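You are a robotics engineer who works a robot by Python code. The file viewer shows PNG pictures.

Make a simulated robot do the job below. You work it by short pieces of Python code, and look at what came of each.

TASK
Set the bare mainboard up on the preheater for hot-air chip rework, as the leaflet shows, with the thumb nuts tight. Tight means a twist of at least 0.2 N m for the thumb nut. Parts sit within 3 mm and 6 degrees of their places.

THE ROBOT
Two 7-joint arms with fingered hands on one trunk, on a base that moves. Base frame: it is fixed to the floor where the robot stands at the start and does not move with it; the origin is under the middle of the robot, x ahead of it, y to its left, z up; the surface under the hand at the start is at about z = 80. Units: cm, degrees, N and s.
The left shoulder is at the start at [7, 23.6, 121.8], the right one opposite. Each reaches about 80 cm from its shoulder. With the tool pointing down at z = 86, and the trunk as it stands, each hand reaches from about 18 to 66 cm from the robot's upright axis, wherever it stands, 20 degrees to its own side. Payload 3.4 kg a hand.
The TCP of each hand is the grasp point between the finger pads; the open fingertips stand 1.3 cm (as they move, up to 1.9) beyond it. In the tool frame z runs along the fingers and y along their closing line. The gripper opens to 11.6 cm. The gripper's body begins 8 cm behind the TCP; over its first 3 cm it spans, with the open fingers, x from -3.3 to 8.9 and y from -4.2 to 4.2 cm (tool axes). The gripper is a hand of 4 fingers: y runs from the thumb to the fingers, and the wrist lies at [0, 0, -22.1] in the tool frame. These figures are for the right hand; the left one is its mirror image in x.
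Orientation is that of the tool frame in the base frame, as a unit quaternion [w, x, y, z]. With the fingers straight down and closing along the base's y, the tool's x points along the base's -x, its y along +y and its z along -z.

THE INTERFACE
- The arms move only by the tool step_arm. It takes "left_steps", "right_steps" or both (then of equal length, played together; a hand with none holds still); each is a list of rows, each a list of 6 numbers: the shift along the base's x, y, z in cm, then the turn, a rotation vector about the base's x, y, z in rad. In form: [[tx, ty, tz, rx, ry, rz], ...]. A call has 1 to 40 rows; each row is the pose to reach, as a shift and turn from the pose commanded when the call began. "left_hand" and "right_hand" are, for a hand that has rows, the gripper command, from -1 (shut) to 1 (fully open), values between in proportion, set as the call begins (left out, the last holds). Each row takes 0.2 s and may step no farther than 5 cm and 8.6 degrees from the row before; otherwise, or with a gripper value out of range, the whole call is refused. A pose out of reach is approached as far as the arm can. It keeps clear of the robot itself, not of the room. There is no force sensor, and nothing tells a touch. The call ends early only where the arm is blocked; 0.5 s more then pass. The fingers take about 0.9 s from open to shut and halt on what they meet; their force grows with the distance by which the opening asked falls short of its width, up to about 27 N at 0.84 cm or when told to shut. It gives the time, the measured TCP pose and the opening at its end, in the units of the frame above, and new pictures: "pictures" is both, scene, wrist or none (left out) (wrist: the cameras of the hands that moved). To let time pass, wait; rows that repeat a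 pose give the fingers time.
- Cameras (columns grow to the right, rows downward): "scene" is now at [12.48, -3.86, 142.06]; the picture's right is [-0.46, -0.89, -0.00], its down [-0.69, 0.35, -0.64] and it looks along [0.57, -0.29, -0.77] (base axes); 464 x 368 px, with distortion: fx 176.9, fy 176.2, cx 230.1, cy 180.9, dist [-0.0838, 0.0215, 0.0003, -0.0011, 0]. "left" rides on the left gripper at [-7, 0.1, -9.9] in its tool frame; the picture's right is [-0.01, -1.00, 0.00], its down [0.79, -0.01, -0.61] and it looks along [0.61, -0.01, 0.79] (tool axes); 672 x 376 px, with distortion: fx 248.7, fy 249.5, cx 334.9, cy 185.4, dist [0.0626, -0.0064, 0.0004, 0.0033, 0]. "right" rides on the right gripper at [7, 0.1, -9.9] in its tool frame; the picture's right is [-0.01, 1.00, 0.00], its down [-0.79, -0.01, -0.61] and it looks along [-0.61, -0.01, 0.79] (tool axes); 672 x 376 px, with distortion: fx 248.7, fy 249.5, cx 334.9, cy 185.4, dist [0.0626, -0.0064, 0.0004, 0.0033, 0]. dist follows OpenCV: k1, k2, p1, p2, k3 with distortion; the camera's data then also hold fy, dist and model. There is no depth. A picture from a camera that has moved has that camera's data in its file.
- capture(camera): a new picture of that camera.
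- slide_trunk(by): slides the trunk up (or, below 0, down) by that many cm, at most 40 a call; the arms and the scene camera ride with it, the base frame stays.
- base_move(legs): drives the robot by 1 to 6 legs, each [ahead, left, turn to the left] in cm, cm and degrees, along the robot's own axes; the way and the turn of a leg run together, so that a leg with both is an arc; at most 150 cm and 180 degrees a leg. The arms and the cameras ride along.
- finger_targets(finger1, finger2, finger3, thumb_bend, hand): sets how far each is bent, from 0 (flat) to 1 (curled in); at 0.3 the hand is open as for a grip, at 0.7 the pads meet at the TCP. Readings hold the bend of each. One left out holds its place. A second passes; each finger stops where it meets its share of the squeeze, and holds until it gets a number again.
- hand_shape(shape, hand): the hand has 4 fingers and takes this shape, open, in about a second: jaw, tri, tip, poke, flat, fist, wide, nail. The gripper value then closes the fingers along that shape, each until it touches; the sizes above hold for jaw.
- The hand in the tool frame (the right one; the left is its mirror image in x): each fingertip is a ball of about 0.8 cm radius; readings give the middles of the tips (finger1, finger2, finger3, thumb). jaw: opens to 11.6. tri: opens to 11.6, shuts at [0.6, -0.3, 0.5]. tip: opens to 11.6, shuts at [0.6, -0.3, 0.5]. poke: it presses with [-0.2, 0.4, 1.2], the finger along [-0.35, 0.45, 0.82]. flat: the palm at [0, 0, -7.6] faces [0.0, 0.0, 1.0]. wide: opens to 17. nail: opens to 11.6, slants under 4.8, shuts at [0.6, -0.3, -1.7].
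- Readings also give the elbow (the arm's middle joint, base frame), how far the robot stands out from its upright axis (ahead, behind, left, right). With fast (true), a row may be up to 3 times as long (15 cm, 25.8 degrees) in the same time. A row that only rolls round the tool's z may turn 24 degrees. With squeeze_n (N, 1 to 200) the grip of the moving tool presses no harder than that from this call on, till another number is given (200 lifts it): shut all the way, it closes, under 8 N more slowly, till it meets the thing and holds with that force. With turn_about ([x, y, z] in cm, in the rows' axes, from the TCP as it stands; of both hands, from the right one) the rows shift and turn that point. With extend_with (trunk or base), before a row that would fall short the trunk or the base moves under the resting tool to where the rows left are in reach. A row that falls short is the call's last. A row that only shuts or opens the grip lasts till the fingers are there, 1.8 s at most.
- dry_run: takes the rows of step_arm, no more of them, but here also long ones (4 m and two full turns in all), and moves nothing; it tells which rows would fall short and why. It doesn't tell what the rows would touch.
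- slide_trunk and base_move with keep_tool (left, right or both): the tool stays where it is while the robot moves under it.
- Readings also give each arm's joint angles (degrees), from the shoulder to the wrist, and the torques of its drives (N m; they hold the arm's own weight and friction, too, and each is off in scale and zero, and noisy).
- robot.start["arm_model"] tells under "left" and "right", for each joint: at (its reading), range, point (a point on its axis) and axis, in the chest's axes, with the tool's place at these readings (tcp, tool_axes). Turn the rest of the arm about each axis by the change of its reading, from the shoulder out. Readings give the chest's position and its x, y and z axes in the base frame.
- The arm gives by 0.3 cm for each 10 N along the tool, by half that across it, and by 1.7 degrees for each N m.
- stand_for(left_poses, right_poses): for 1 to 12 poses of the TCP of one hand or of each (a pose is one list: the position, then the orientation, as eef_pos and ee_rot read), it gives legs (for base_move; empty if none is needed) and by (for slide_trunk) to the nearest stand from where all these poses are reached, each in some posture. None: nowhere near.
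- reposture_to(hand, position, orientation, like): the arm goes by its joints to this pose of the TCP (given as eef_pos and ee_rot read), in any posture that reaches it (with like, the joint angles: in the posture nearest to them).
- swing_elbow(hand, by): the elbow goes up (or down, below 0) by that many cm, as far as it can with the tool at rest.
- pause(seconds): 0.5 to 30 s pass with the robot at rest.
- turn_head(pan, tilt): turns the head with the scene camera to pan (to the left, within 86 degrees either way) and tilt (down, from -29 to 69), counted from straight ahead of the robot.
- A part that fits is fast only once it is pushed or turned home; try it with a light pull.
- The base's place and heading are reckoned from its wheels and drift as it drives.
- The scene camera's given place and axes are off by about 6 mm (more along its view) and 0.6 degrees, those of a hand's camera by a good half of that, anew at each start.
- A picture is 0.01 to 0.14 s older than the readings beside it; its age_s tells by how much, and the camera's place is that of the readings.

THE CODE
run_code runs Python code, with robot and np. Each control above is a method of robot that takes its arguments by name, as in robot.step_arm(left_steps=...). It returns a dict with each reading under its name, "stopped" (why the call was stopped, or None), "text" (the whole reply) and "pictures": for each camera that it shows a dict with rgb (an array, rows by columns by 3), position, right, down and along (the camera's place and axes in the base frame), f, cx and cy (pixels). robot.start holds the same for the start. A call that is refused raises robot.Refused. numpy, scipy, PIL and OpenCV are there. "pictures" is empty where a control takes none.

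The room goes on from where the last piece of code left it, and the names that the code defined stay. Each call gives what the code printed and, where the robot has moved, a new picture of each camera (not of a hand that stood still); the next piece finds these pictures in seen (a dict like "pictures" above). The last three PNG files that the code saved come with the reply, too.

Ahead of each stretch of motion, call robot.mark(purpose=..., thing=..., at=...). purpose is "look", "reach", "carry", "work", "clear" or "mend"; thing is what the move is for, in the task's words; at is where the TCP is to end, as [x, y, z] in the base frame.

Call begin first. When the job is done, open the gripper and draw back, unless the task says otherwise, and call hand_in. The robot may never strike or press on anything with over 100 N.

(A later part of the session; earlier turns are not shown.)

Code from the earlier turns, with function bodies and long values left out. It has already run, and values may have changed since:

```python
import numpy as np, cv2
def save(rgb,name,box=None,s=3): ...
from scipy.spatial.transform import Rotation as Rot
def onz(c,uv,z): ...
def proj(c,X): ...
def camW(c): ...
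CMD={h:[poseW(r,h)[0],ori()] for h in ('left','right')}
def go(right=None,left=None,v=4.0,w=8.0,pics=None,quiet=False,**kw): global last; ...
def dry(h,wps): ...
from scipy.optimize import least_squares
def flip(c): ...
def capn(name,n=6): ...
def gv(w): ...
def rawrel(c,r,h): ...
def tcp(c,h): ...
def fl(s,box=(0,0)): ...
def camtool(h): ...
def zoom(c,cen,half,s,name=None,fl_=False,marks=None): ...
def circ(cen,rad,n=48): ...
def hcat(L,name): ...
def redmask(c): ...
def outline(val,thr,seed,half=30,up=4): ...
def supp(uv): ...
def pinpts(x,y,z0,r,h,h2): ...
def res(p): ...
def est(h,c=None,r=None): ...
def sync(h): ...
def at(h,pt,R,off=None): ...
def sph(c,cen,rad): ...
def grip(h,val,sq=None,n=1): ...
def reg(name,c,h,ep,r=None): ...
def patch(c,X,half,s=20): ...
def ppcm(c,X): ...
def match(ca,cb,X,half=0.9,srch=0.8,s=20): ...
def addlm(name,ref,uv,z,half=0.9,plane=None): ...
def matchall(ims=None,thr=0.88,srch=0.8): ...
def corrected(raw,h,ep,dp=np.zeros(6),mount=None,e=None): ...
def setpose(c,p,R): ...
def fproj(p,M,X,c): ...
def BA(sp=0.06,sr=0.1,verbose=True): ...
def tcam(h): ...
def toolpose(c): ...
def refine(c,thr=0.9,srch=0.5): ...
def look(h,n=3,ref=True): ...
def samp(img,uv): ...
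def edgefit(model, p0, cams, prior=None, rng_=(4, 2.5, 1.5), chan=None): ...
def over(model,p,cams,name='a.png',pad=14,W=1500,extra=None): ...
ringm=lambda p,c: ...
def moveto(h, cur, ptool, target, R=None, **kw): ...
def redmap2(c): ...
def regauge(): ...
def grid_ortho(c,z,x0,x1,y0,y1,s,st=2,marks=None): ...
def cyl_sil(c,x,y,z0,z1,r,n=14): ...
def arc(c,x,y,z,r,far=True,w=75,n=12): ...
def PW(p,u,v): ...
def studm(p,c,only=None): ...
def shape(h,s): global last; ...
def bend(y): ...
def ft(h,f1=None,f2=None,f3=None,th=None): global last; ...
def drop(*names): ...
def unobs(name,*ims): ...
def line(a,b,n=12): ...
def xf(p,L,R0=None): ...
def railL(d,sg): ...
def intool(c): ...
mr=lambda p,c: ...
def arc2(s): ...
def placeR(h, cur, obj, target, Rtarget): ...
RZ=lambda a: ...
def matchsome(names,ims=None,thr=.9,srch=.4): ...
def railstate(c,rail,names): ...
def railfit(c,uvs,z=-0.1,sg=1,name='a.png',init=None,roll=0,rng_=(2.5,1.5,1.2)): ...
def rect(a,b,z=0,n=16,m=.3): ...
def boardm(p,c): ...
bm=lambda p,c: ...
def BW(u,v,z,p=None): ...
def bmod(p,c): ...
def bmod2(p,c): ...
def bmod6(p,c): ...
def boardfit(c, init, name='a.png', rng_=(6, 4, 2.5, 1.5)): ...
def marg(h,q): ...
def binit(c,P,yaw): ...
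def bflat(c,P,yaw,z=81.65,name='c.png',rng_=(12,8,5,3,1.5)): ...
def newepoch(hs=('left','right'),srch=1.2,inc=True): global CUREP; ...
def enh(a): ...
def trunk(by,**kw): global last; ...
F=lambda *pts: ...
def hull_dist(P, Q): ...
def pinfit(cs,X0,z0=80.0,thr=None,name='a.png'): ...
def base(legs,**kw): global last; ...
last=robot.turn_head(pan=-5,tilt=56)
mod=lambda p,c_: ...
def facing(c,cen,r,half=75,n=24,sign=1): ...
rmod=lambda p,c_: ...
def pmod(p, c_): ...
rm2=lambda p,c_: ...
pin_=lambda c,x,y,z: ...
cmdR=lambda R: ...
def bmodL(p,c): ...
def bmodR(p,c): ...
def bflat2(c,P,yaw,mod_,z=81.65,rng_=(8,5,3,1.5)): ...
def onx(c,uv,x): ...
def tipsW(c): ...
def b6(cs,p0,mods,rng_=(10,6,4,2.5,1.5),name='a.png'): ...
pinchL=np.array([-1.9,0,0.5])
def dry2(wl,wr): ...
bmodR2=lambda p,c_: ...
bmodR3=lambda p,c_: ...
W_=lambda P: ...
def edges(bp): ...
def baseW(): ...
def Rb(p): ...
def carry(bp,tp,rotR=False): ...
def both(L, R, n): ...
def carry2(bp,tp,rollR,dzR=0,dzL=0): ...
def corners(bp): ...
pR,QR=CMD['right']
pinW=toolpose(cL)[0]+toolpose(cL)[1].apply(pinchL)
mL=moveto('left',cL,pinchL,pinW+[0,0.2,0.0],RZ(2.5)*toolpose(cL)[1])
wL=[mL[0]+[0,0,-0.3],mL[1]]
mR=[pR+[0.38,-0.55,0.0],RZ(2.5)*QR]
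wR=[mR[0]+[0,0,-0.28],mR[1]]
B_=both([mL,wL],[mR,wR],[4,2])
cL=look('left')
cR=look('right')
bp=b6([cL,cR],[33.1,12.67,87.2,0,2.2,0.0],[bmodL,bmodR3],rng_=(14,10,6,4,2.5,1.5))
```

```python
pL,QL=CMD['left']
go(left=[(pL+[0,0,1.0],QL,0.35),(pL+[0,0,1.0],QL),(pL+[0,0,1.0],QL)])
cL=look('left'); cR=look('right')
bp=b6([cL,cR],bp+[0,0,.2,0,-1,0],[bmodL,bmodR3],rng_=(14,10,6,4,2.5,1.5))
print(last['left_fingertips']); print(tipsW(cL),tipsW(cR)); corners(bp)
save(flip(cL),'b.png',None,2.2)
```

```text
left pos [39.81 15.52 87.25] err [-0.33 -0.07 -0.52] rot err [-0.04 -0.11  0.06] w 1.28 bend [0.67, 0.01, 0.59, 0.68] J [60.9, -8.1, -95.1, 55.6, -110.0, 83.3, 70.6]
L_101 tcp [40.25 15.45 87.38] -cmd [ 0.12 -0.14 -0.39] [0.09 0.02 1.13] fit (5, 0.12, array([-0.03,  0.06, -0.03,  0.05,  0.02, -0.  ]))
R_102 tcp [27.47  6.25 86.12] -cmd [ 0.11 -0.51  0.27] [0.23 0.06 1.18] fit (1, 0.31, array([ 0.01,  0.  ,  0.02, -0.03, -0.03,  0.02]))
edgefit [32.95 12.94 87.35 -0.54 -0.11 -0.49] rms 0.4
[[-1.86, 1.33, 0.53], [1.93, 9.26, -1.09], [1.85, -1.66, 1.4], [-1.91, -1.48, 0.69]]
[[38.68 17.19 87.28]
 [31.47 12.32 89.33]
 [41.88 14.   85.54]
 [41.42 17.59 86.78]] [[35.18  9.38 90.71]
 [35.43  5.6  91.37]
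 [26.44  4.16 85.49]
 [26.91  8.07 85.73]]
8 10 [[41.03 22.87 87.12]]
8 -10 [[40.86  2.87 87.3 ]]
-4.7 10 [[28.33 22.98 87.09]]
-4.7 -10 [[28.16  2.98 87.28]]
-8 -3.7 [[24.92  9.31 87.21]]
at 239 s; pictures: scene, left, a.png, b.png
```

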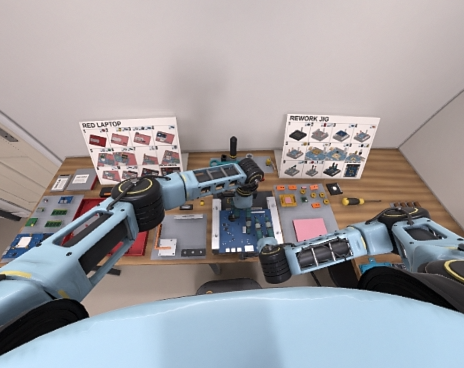

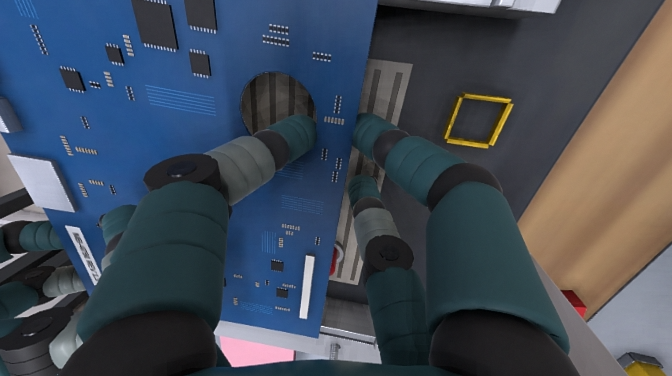

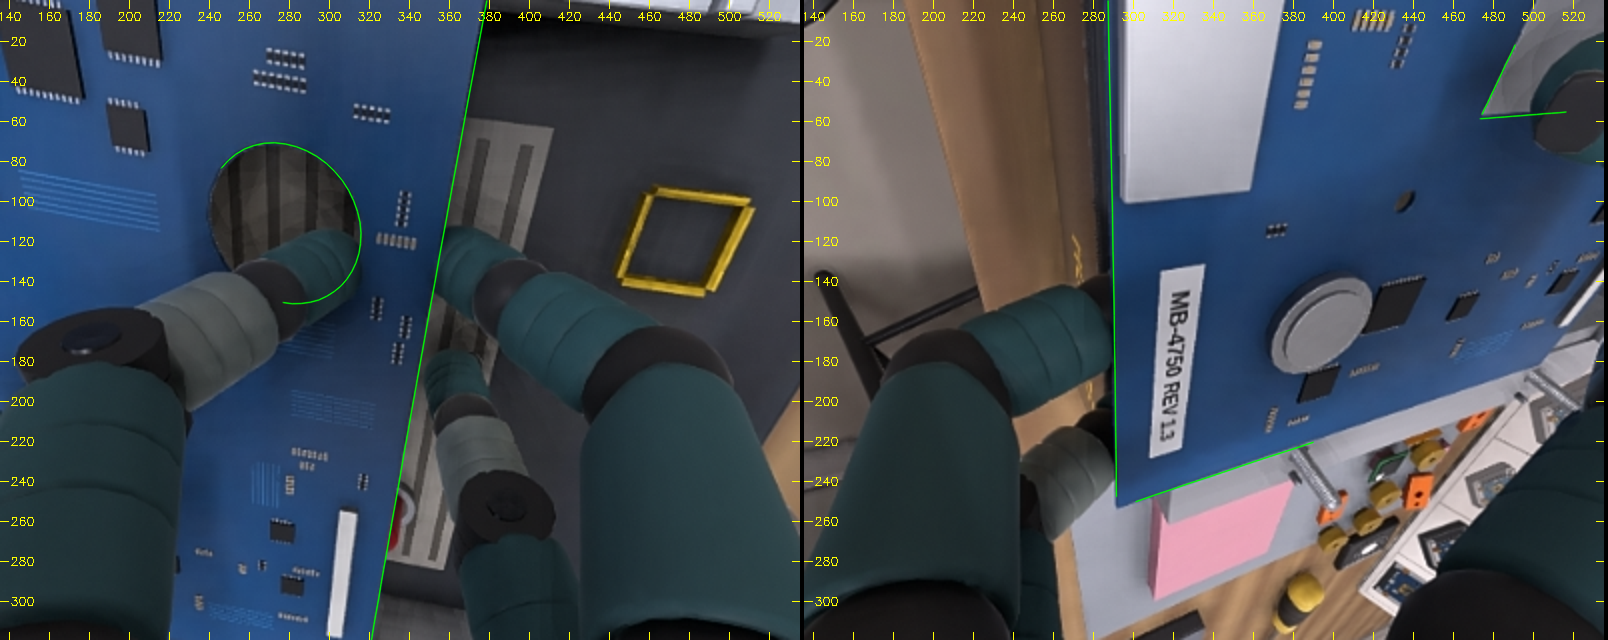

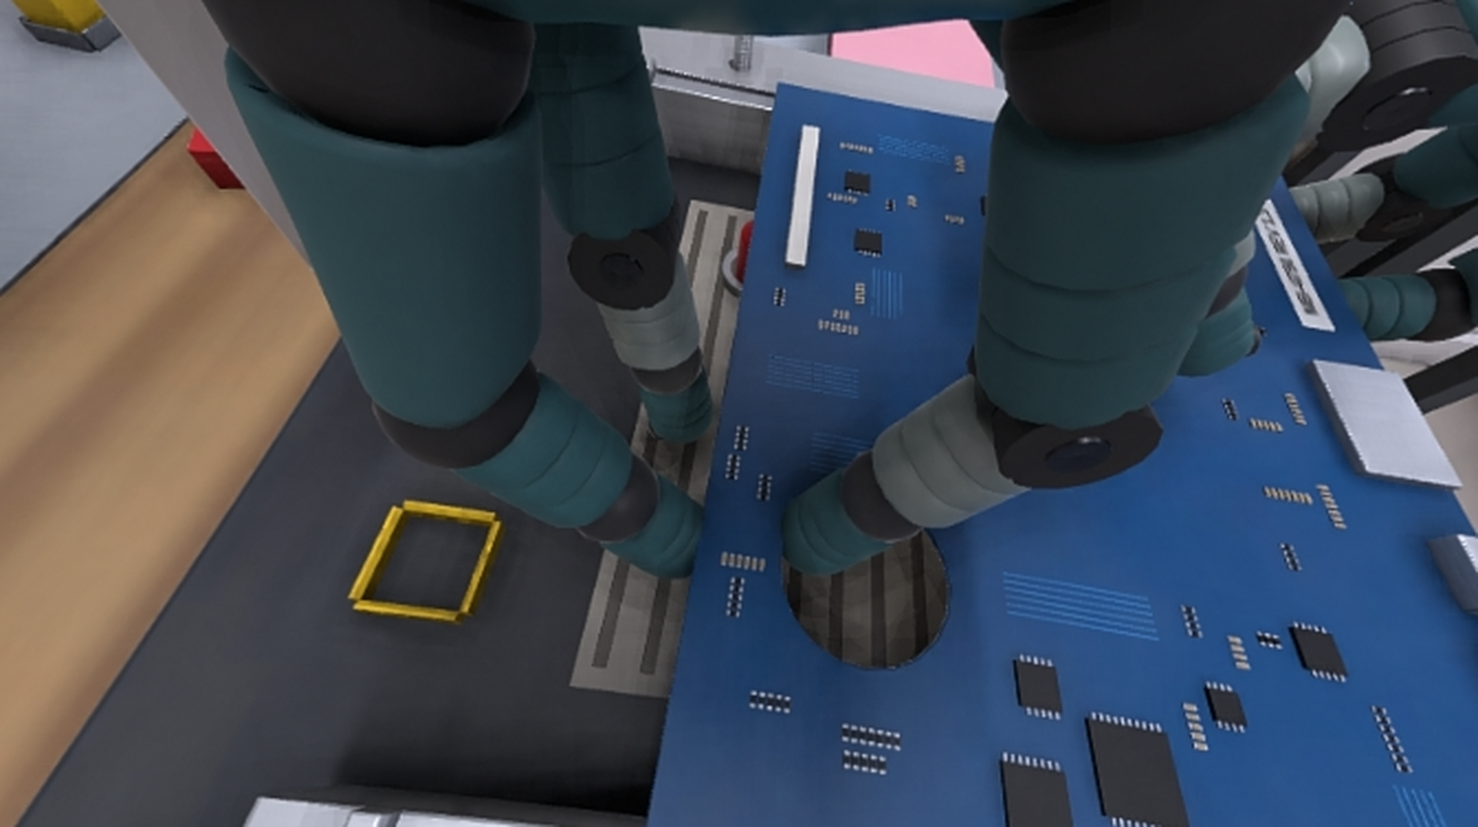

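```python
pt,Rt=toolpose(cL); pinW=pt+Rt.apply(pinchL); pR,QR=CMD['right']
Rn=Rot.from_euler('x',-8,degrees=True)*RZ(0.9)*Rt
mL=moveto('left',cL,pinchL,pinW+[1.2,-0.14,0.0],Rn); wL=[mL[0]+[0,0,-0.6],mL[1]]
mR=[pR+[-2.2,-0.35,0.0],QR]; wR=[pR+[-4.5,-0.35,0.1],QR]
B_=both([mL,wL],[mR,wR],[4,3]); dry2(B_['left'],B_['right'])
go(left=B_['left'],right=B_['right'])
cL=look('left'); cR=look('right')
bp=b6([cL,cR],[34.15,12.7,87.1,0,2.2,0.3],[bmodL,bmodR3],rng_=(14,10,6,4,2.5,1.5))
print(last['left_fingertips']); print(tipsW(cL),tipsW(cR)); corners(bp)
save(flip(cL),'b.png',None,2.2); save(flip(cR),'c.png',None,2.2)
```

```text
every row is in reach
left fingertips at the last pose, as now bent (base frame): [[62.1, -0.3, 86.5], [54.3, -3.7, 89.2], [64.8, -4.3, 85.3], [64.9, -0.5, 86.0]]
right fingertips at the last pose, as now bent (base frame): [[51.7, -6.9, 90.6], [51.3, -10.6, 91.3], [42.3, -10.5, 85.4], [43.4, -6.7, 85.7]]
right pos [22.65  6.22 86.18] err [-0.2  -0.19  0.23] rot err [ 0.38 -0.02  0.48] w 8.09 bend [0.01, 0.0, 0.66, 0.68] J [34.5, 44.6, -109.9, 131.1, -3.0, -93.5, 100.5]
left pos [41.19 15.47 87.16] err [-0.17 -0.04 -0.28] rot err [-0.49 -0.29  0.09] w 1.04 bend [0.68, 0.01, 0.5, 0.68] J [59.9, -2.1, -92.1, 60.0, -108.8, 76.9, 67.6]
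L_103 tcp [41.48 15.31 87.12] -cmd [ 0.12 -0.2  -0.32] [-0.46 -0.36  0.99] fit (5, 0.2, array([ 0.02,  0.03, -0.04,  0.05, -0.01,  0.06]))
R_104 tcp [23.09  5.8  86.26] -cmd [ 0.24 -0.61  0.31] [0.43 0.09 1.23] fit (2, 0.2, array([ 0.01,  0.01, -0.  ,  0.01, -0.01,  0.05]))
edgefit [34.23 12.86 87.11  0.16  1.45 -2.47] rms 0.29
[[-1.91, 1.15, 0.37], [1.93, 9.26, -1.09], [1.84, -3.31, 1.47], [-1.91, -1.48, 0.69]]
[[40.08 17.07 86.88]
 [32.73 12.38 89.44]
 [44.76 13.81 85.24]
 [42.63 17.35 86.22]] [[30.81  8.92 90.86]
 [31.06  5.14 91.51]
 [22.15  3.7  85.54]
 [22.51  7.62 85.97]]
8 10 [[42.65 22.5  86.77]]
8 -10 [[41.79  2.52 86.72]]
-4.7 10 [[29.97 23.05 87.09]]
-4.7 -10 [[29.1   3.07 87.05]]
-8 -3.7 [[26.08  9.5  87.15]]
at 241 s; pictures: scene, right, left, a.png, b.png, c.png
```

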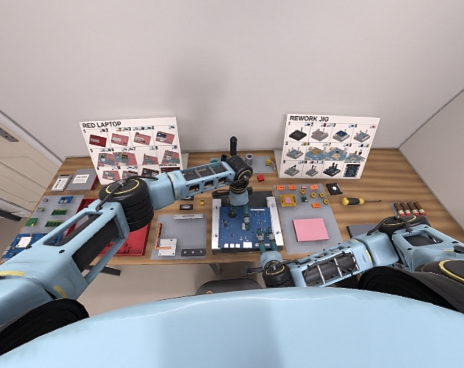

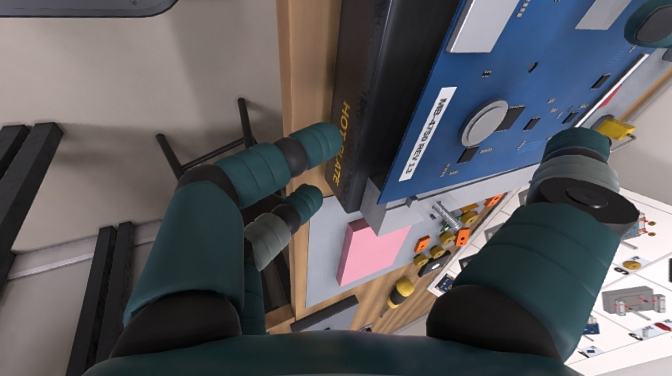

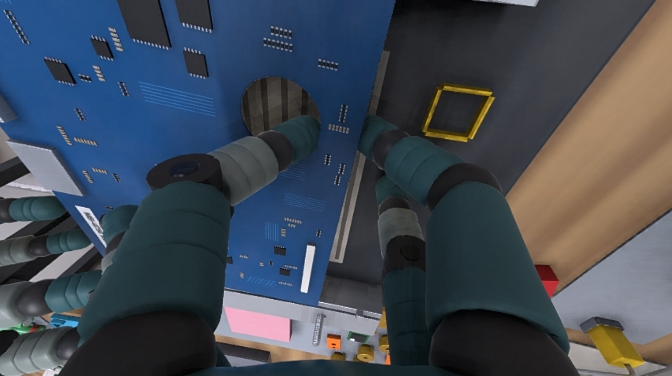

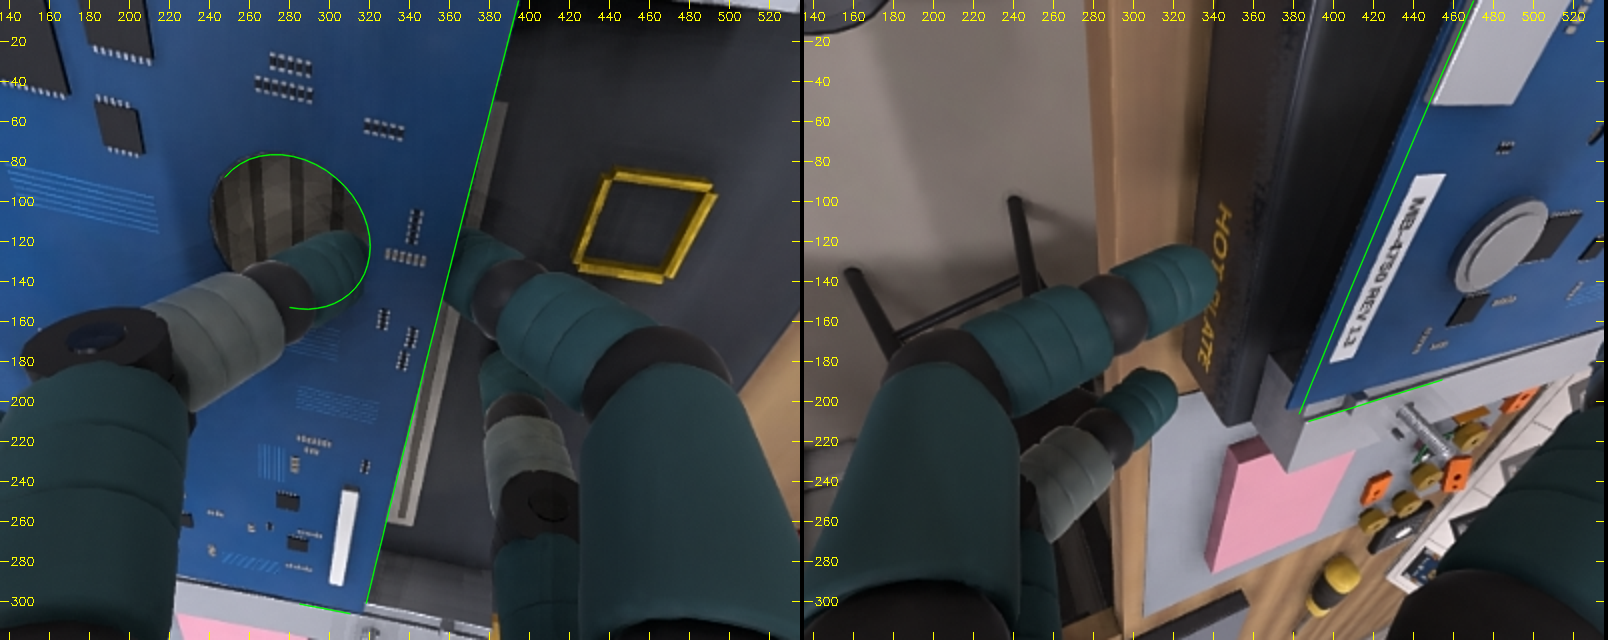

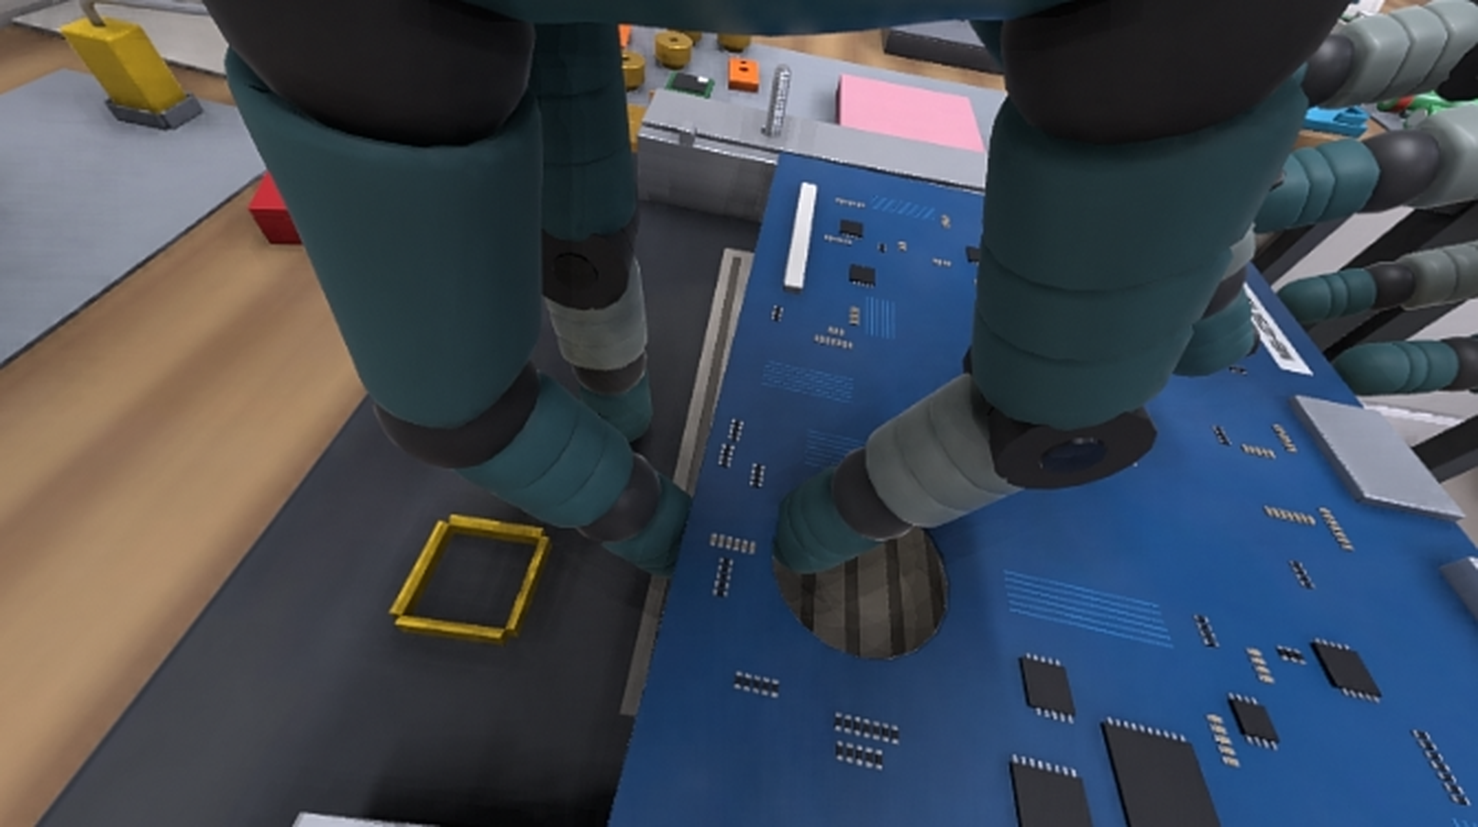

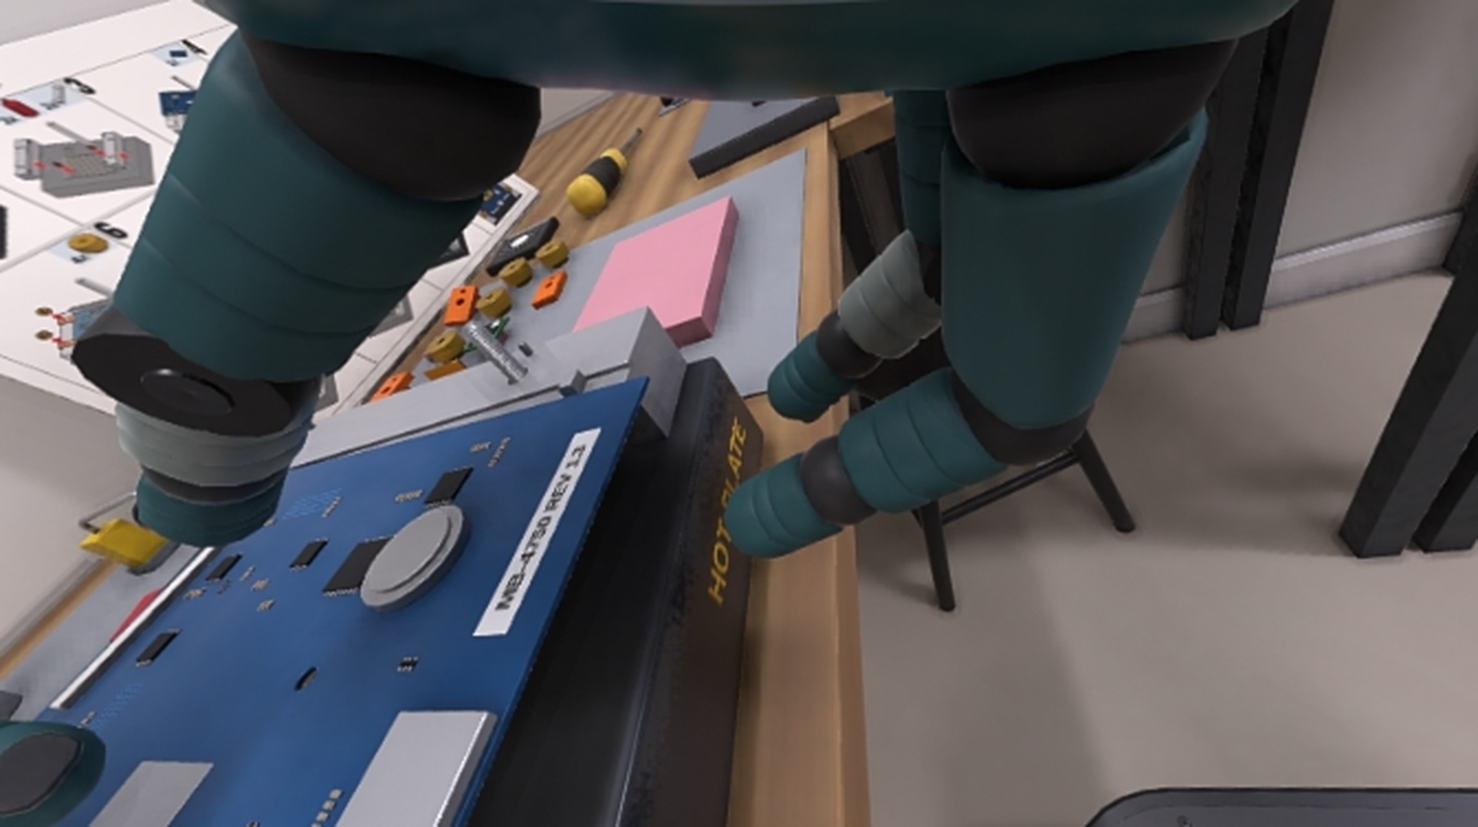

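```python
import inspect
cL=look('left'); cR=look('right'); cS=capn('scene')
save(flip(cL),'a.png',None,2.2); save(flip(cR),'b.png',None,2.2); save(cS['rgb'],'c.png',None,3)
print(toolpose(cL),toolpose(cR))
```

```text
L_105 tcp [41.48 15.31 87.12] -cmd [ 0.12 -0.2  -0.32] [-0.46 -0.36  1.  ] fit (5, 0.19, array([ 0.02,  0.03, -0.04,  0.05, -0.01,  0.06]))
R_106 tcp [23.09  5.8  86.26] -cmd [ 0.24 -0.61  0.31] [0.43 0.09 1.23] fit (2, 0.2, array([ 0.01,  0.01, -0.  ,  0.01, -0.01,  0.05]))
(array([41.48, 15.31, 87.12]), Rotation.from_matrix(array([[ 0.11, -0.98, -0.13],
                            [-0.99, -0.11, -0.03],
                            [ 0.01,  0.13, -0.99]]))) (array([23.09,  5.8 , 86.26]), Rotation.from_matrix(array([[-0.06,  0.9 ,  0.43],
                            [ 0.99,  0.12, -0.11],
                            [-0.15,  0.42, -0.9 ]])))
at 241 s; pictures: a.png, b.png, c.png
```

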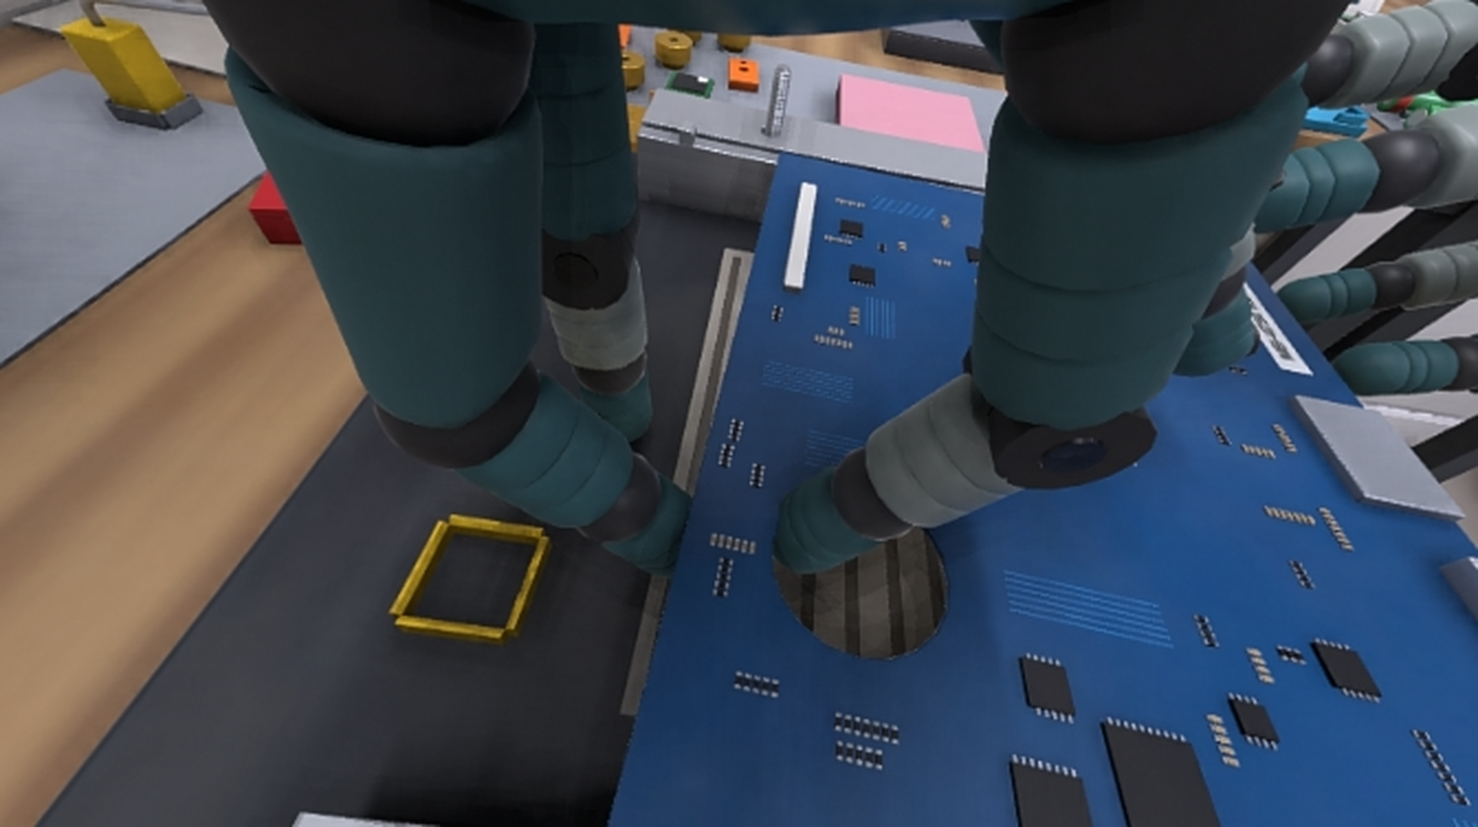

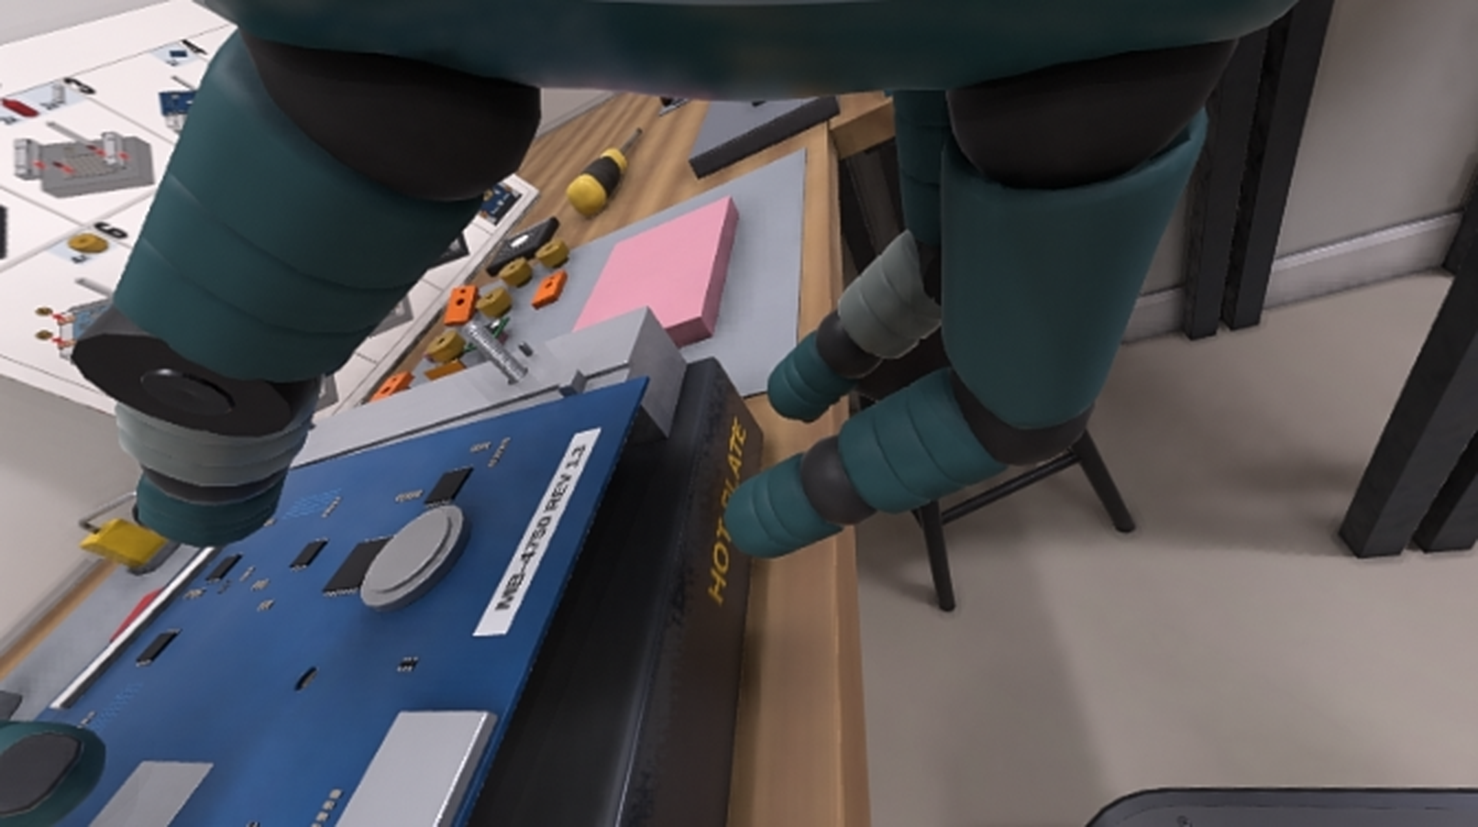

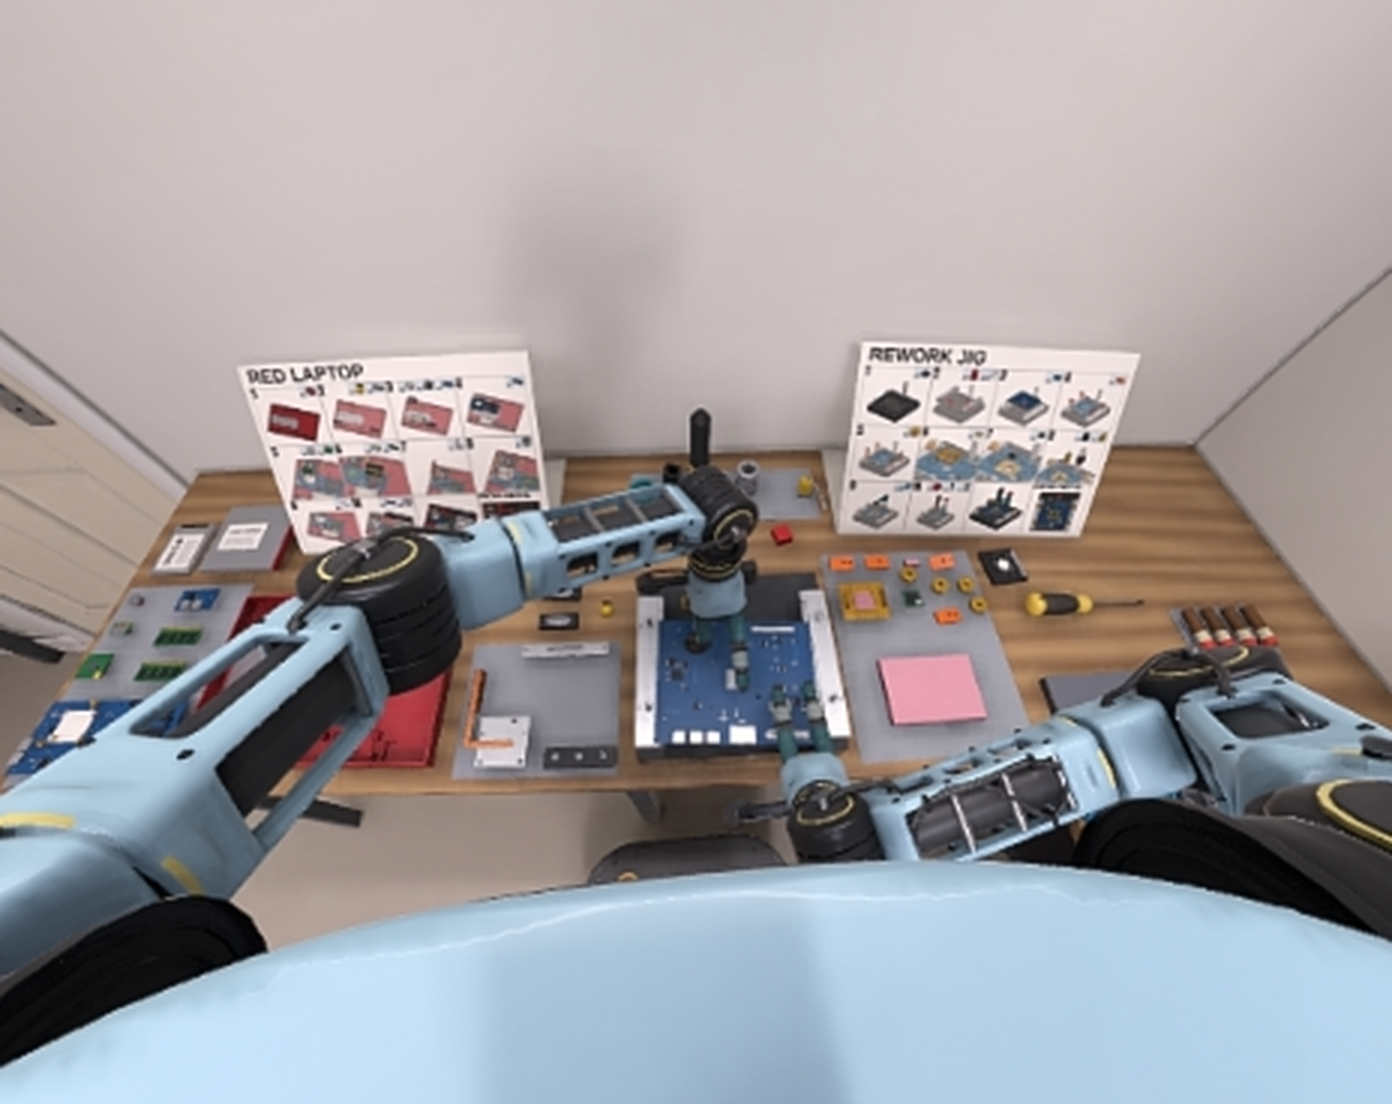

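```python
print(bp)
p=b6([cL,cR],bp,[bmodL,bmodR3]); corners(p)
```

```text
[34.23 12.86 87.11  0.16  1.45 -2.47]
edgefit [34.23 12.85 87.11  0.16  1.45 -2.46] rms 0.28
8 10 [[42.65 22.5  86.77]]
8 -10 [[41.79  2.52 86.72]]
-4.7 10 [[29.96 23.05 87.09]]
-4.7 -10 [[29.1   3.07 87.05]]
-8 -3.7 [[26.08  9.5  87.14]]
at 241 s; pictures: a.png
```

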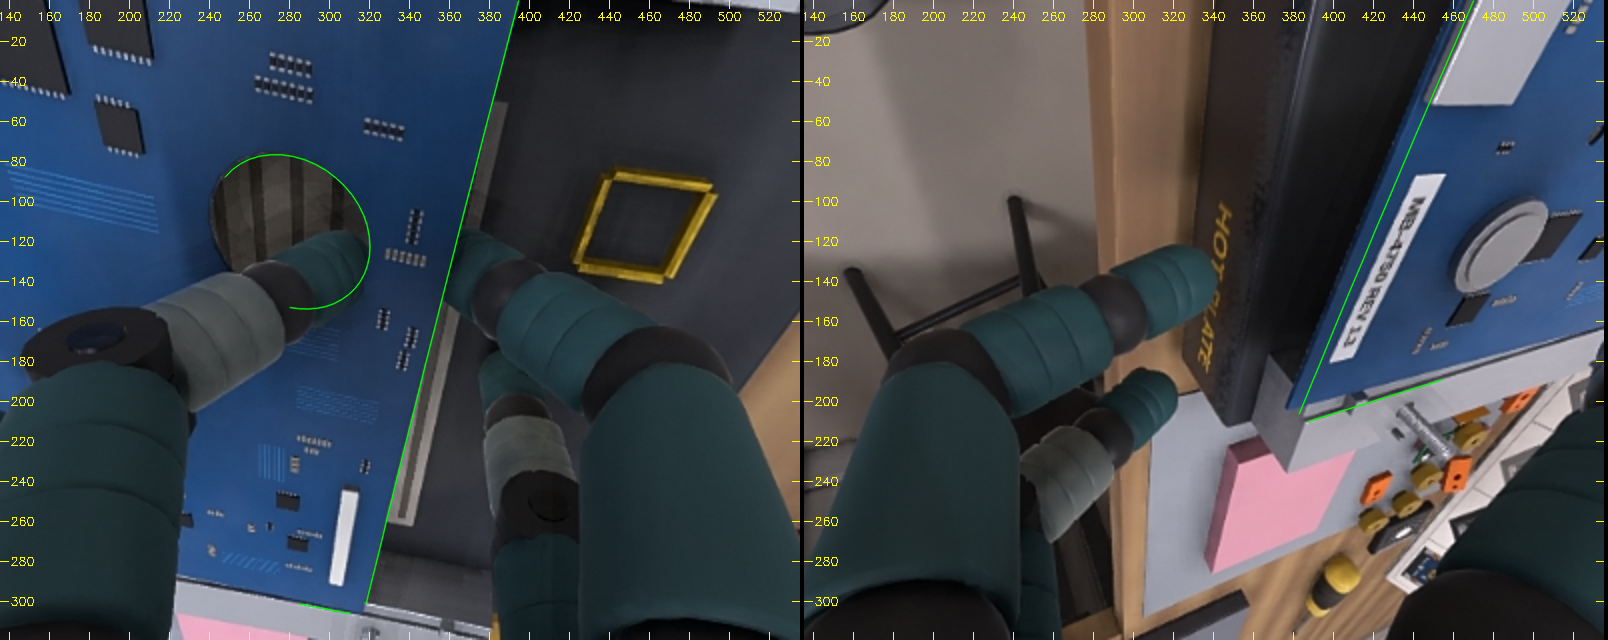

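```python
zoom(cR,(425,195),(70,50),10,'a.png'); zoom(cL,(290,310),(70,40),10,'b.png')
print(onz(cR,np.array([[378,203.5]]),86.8), onz(cR,np.array([[378,203.5]]),87.0), onz(cR,np.array([[378,203.5]]),87.3))
for n in ['railmod','rail','railmodel','RAIL','rmod']:
    if n in globals(): print(n, globals()[n])
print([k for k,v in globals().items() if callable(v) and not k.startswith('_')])
```

```text
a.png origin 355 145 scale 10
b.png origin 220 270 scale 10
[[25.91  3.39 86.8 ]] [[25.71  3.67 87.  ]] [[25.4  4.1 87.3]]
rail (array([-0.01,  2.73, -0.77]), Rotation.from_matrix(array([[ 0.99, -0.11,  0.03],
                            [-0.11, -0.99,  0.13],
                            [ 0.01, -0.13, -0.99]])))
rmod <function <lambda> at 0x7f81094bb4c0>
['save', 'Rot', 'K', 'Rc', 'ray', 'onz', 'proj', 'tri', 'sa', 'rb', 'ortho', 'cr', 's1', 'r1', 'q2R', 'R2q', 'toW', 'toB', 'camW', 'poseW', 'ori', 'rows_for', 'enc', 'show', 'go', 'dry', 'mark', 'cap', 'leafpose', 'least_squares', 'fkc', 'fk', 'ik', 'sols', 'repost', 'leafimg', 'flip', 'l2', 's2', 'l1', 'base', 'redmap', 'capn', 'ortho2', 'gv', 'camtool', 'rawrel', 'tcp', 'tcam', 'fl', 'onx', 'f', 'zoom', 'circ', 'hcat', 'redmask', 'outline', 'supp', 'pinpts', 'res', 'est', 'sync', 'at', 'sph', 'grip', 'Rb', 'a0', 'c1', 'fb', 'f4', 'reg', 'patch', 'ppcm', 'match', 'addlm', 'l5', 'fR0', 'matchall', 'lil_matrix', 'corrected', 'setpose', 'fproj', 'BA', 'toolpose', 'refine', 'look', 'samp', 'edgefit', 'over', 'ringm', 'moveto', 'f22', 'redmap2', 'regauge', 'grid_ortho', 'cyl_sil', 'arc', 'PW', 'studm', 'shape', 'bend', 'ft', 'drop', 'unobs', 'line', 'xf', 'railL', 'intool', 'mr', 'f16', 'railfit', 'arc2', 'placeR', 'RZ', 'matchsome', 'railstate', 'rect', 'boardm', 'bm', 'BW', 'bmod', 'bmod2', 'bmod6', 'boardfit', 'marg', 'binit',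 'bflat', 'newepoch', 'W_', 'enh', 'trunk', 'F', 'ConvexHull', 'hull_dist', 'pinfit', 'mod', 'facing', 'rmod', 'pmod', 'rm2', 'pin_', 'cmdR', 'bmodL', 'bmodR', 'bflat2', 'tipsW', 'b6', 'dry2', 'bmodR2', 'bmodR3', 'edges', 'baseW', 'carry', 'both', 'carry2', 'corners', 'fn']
at 241 s; pictures: a.png, b.png
```

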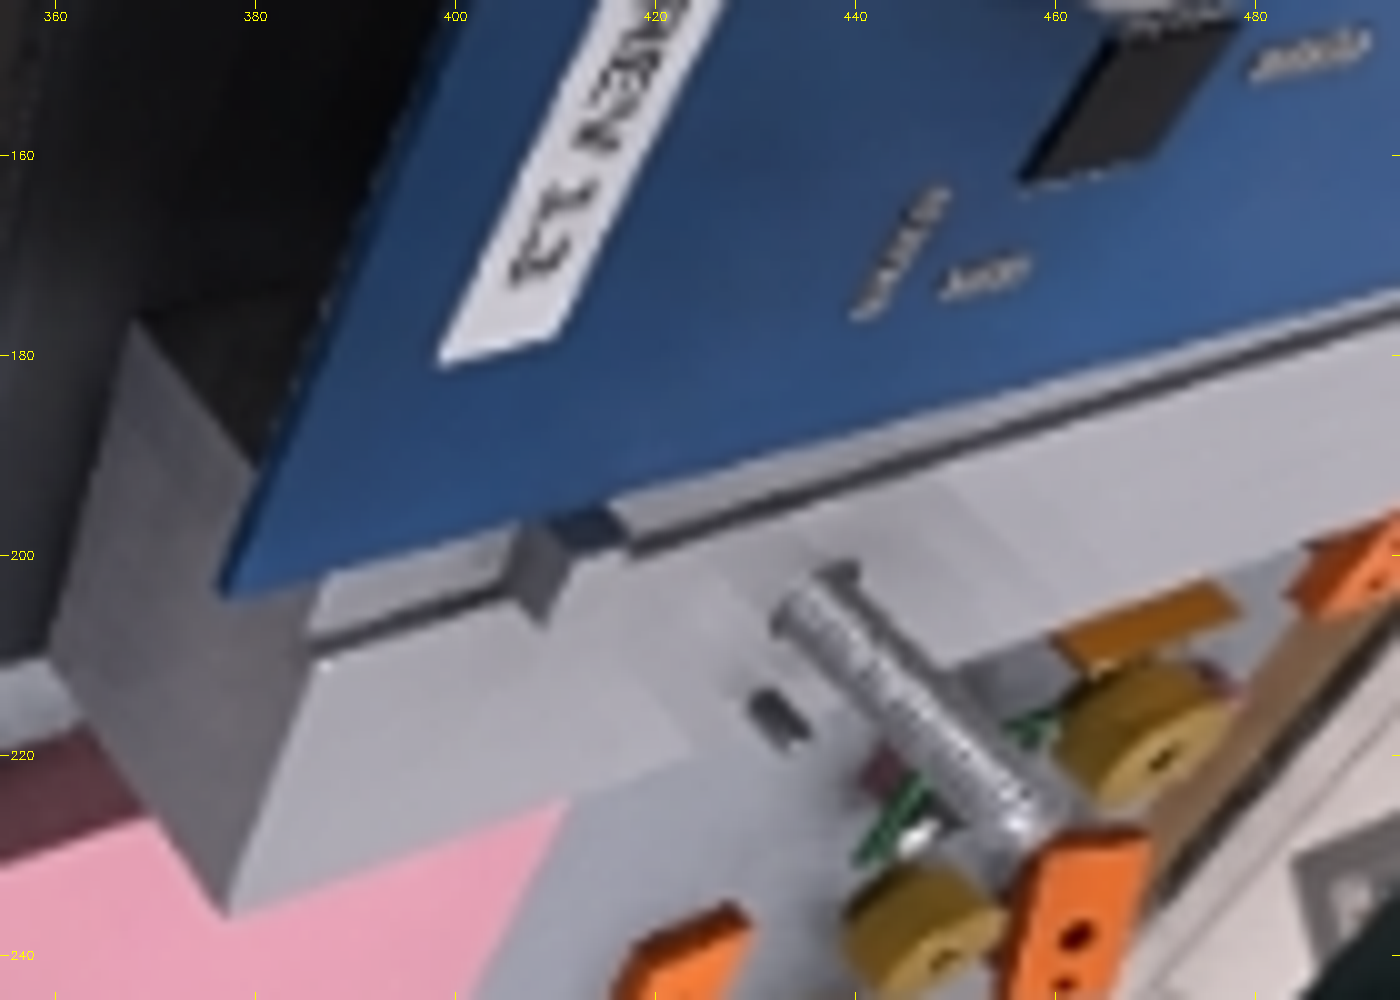

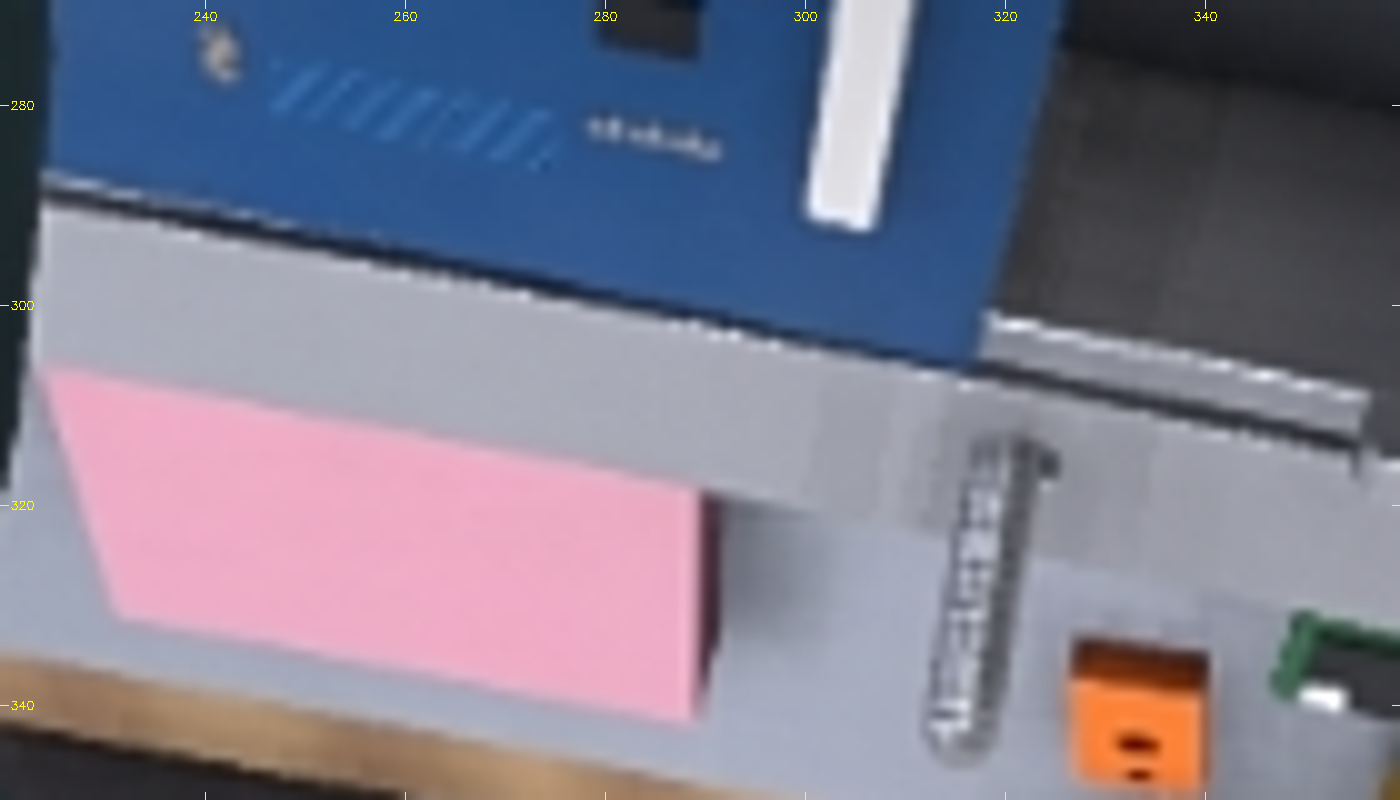

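```python
def pt_on_line(c,uv,A,B):
    a,b=proj(c,np.array([A,B])); return None
def fun(q):
    out=[]
    for c_,L,uvs in [(cR,line([-8,-10,0],[3,-10,0],60),[(378,204),(415,194.5),(495,173)]),(cR,line([-8,-10,0],[-8,2,0],60),[(378.3,203),(402,146)]),(cL,line([-2,-10,0],[8,-10,0],60),[(317,305.5),(224,286.6)]),(cL,line([8,-10,0],[8,0,0],60),[(317,305),(326,270)])]:
        P=proj(c_,xf(q,[L])[0])
        for u in uvs:
            i=np.argmin(np.linalg.norm(P-u,axis=1)); i=min(i,len(P)-2); t=P[i+1]-P[i]; t/=np.linalg.norm(t); out.append(t[0]*(u[1]-P[i][1])-t[1]*(u[0]-P[i][0]))
    ref=xf(bp,[np.array([[4.76,4.96,0],[8,5,0]])])[0]; now=xf(q,[np.array([[4.76,4.96,0],[8,5,0]])])[0]
    return np.r_[out,((ref-now)*20).ravel()]
s=least_squares(fun,bp); print(s.x,s.fun.round(1))
bmodR4=lambda p,c_: xf(p,[line([-7.8,-10,0],[-1,-10,0],25),line([-8,-9.8,0],[-8,-3.5,0],20)])
p=b6([cL,cR],s.x,[bmodL,bmodR4],rng_=(3,2,1.5)); corners(p); print(xf(p,[np.array([[-8,-10,-.16],[-8,10,-.16],[-5.8,10,-.16],[-5.8,-10,-.16]])])[0])
```

```text
[34.25 12.9  86.94  0.92  0.5  -2.63] [-1.5 -0.8 -0.3  0.6  1.2  0.6  0.5 -0.1  0.1 -0.6 -0.5  0.4 -0.6 -0.3 -0.7]
edgefit [34.25 12.93 87.05  1.46  0.14 -2.5 ] rms 0.36
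8 10 [[42.67 22.58 87.12]]
8 -10 [[41.8   2.6  86.61]]
-4.7 10 [[29.99 23.13 87.16]]
-4.7 -10 [[29.11  3.16 86.65]]
-8 -3.7 [[26.09  9.59 86.82]]
[[25.82  3.3  86.66]
 [26.69 23.27 87.17]
 [28.89 23.18 87.16]
 [28.01  3.2  86.65]]
at 241 s; pictures: a.png
```

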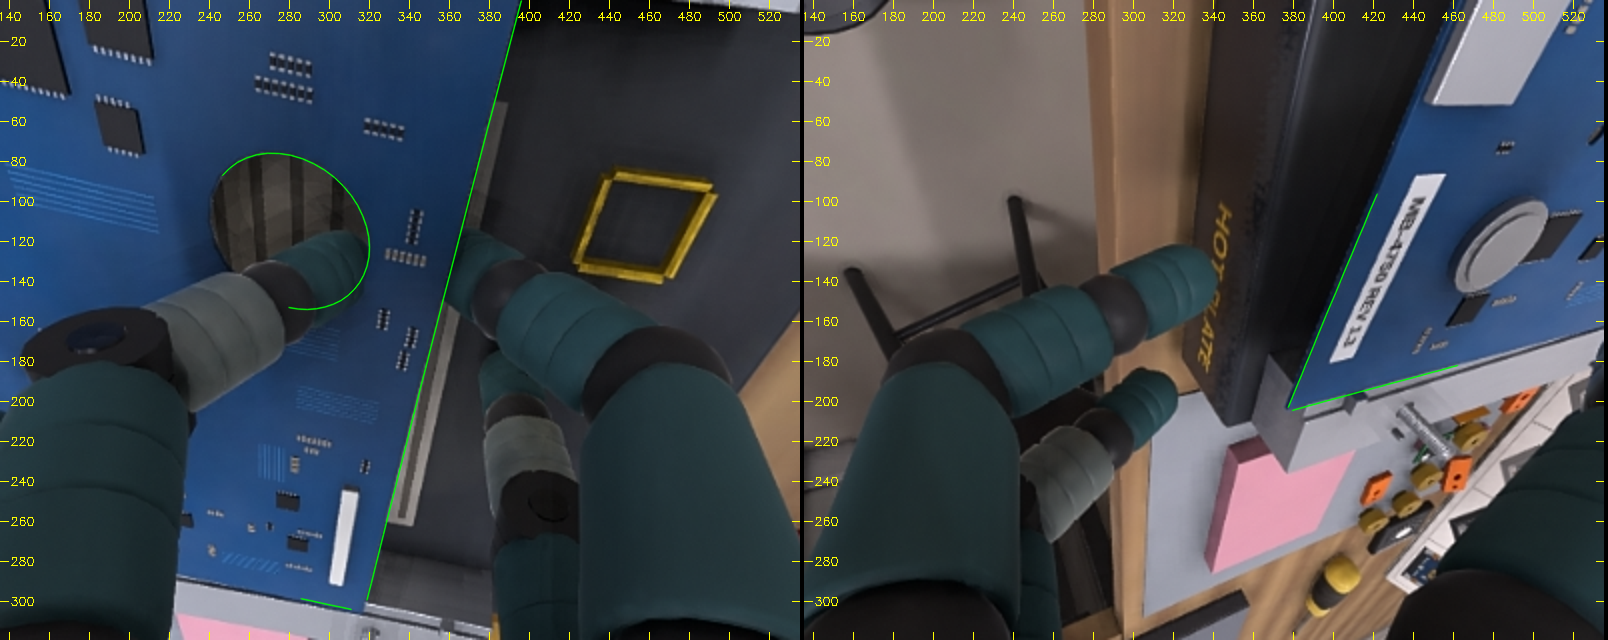

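```python
bp=p.copy()
print(tipsW(cR)); print(tipsW(cL))
pR,RR_=toolpose(cR)
print(dry('right',[(CMD['right'][0]+[4.2,2,0],CMD['right'][1])]))
```

```text
[[30.81  8.92 90.86]
 [31.06  5.14 91.51]
 [22.15  3.7  85.54]
 [22.51  7.62 85.97]]
[[40.08 17.07 86.88]
 [32.73 12.38 89.44]
 [44.76 13.81 85.24]
 [42.63 17.35 86.22]]
every row is in reach
right fingertips at the last pose, as now bent (base frame): [[56.2, -5.6, 90.6], [55.8, -9.3, 91.3], [46.8, -9.2, 85.4], [47.8, -5.4, 85.8]]
None
at 241 s; pictures: scene
```

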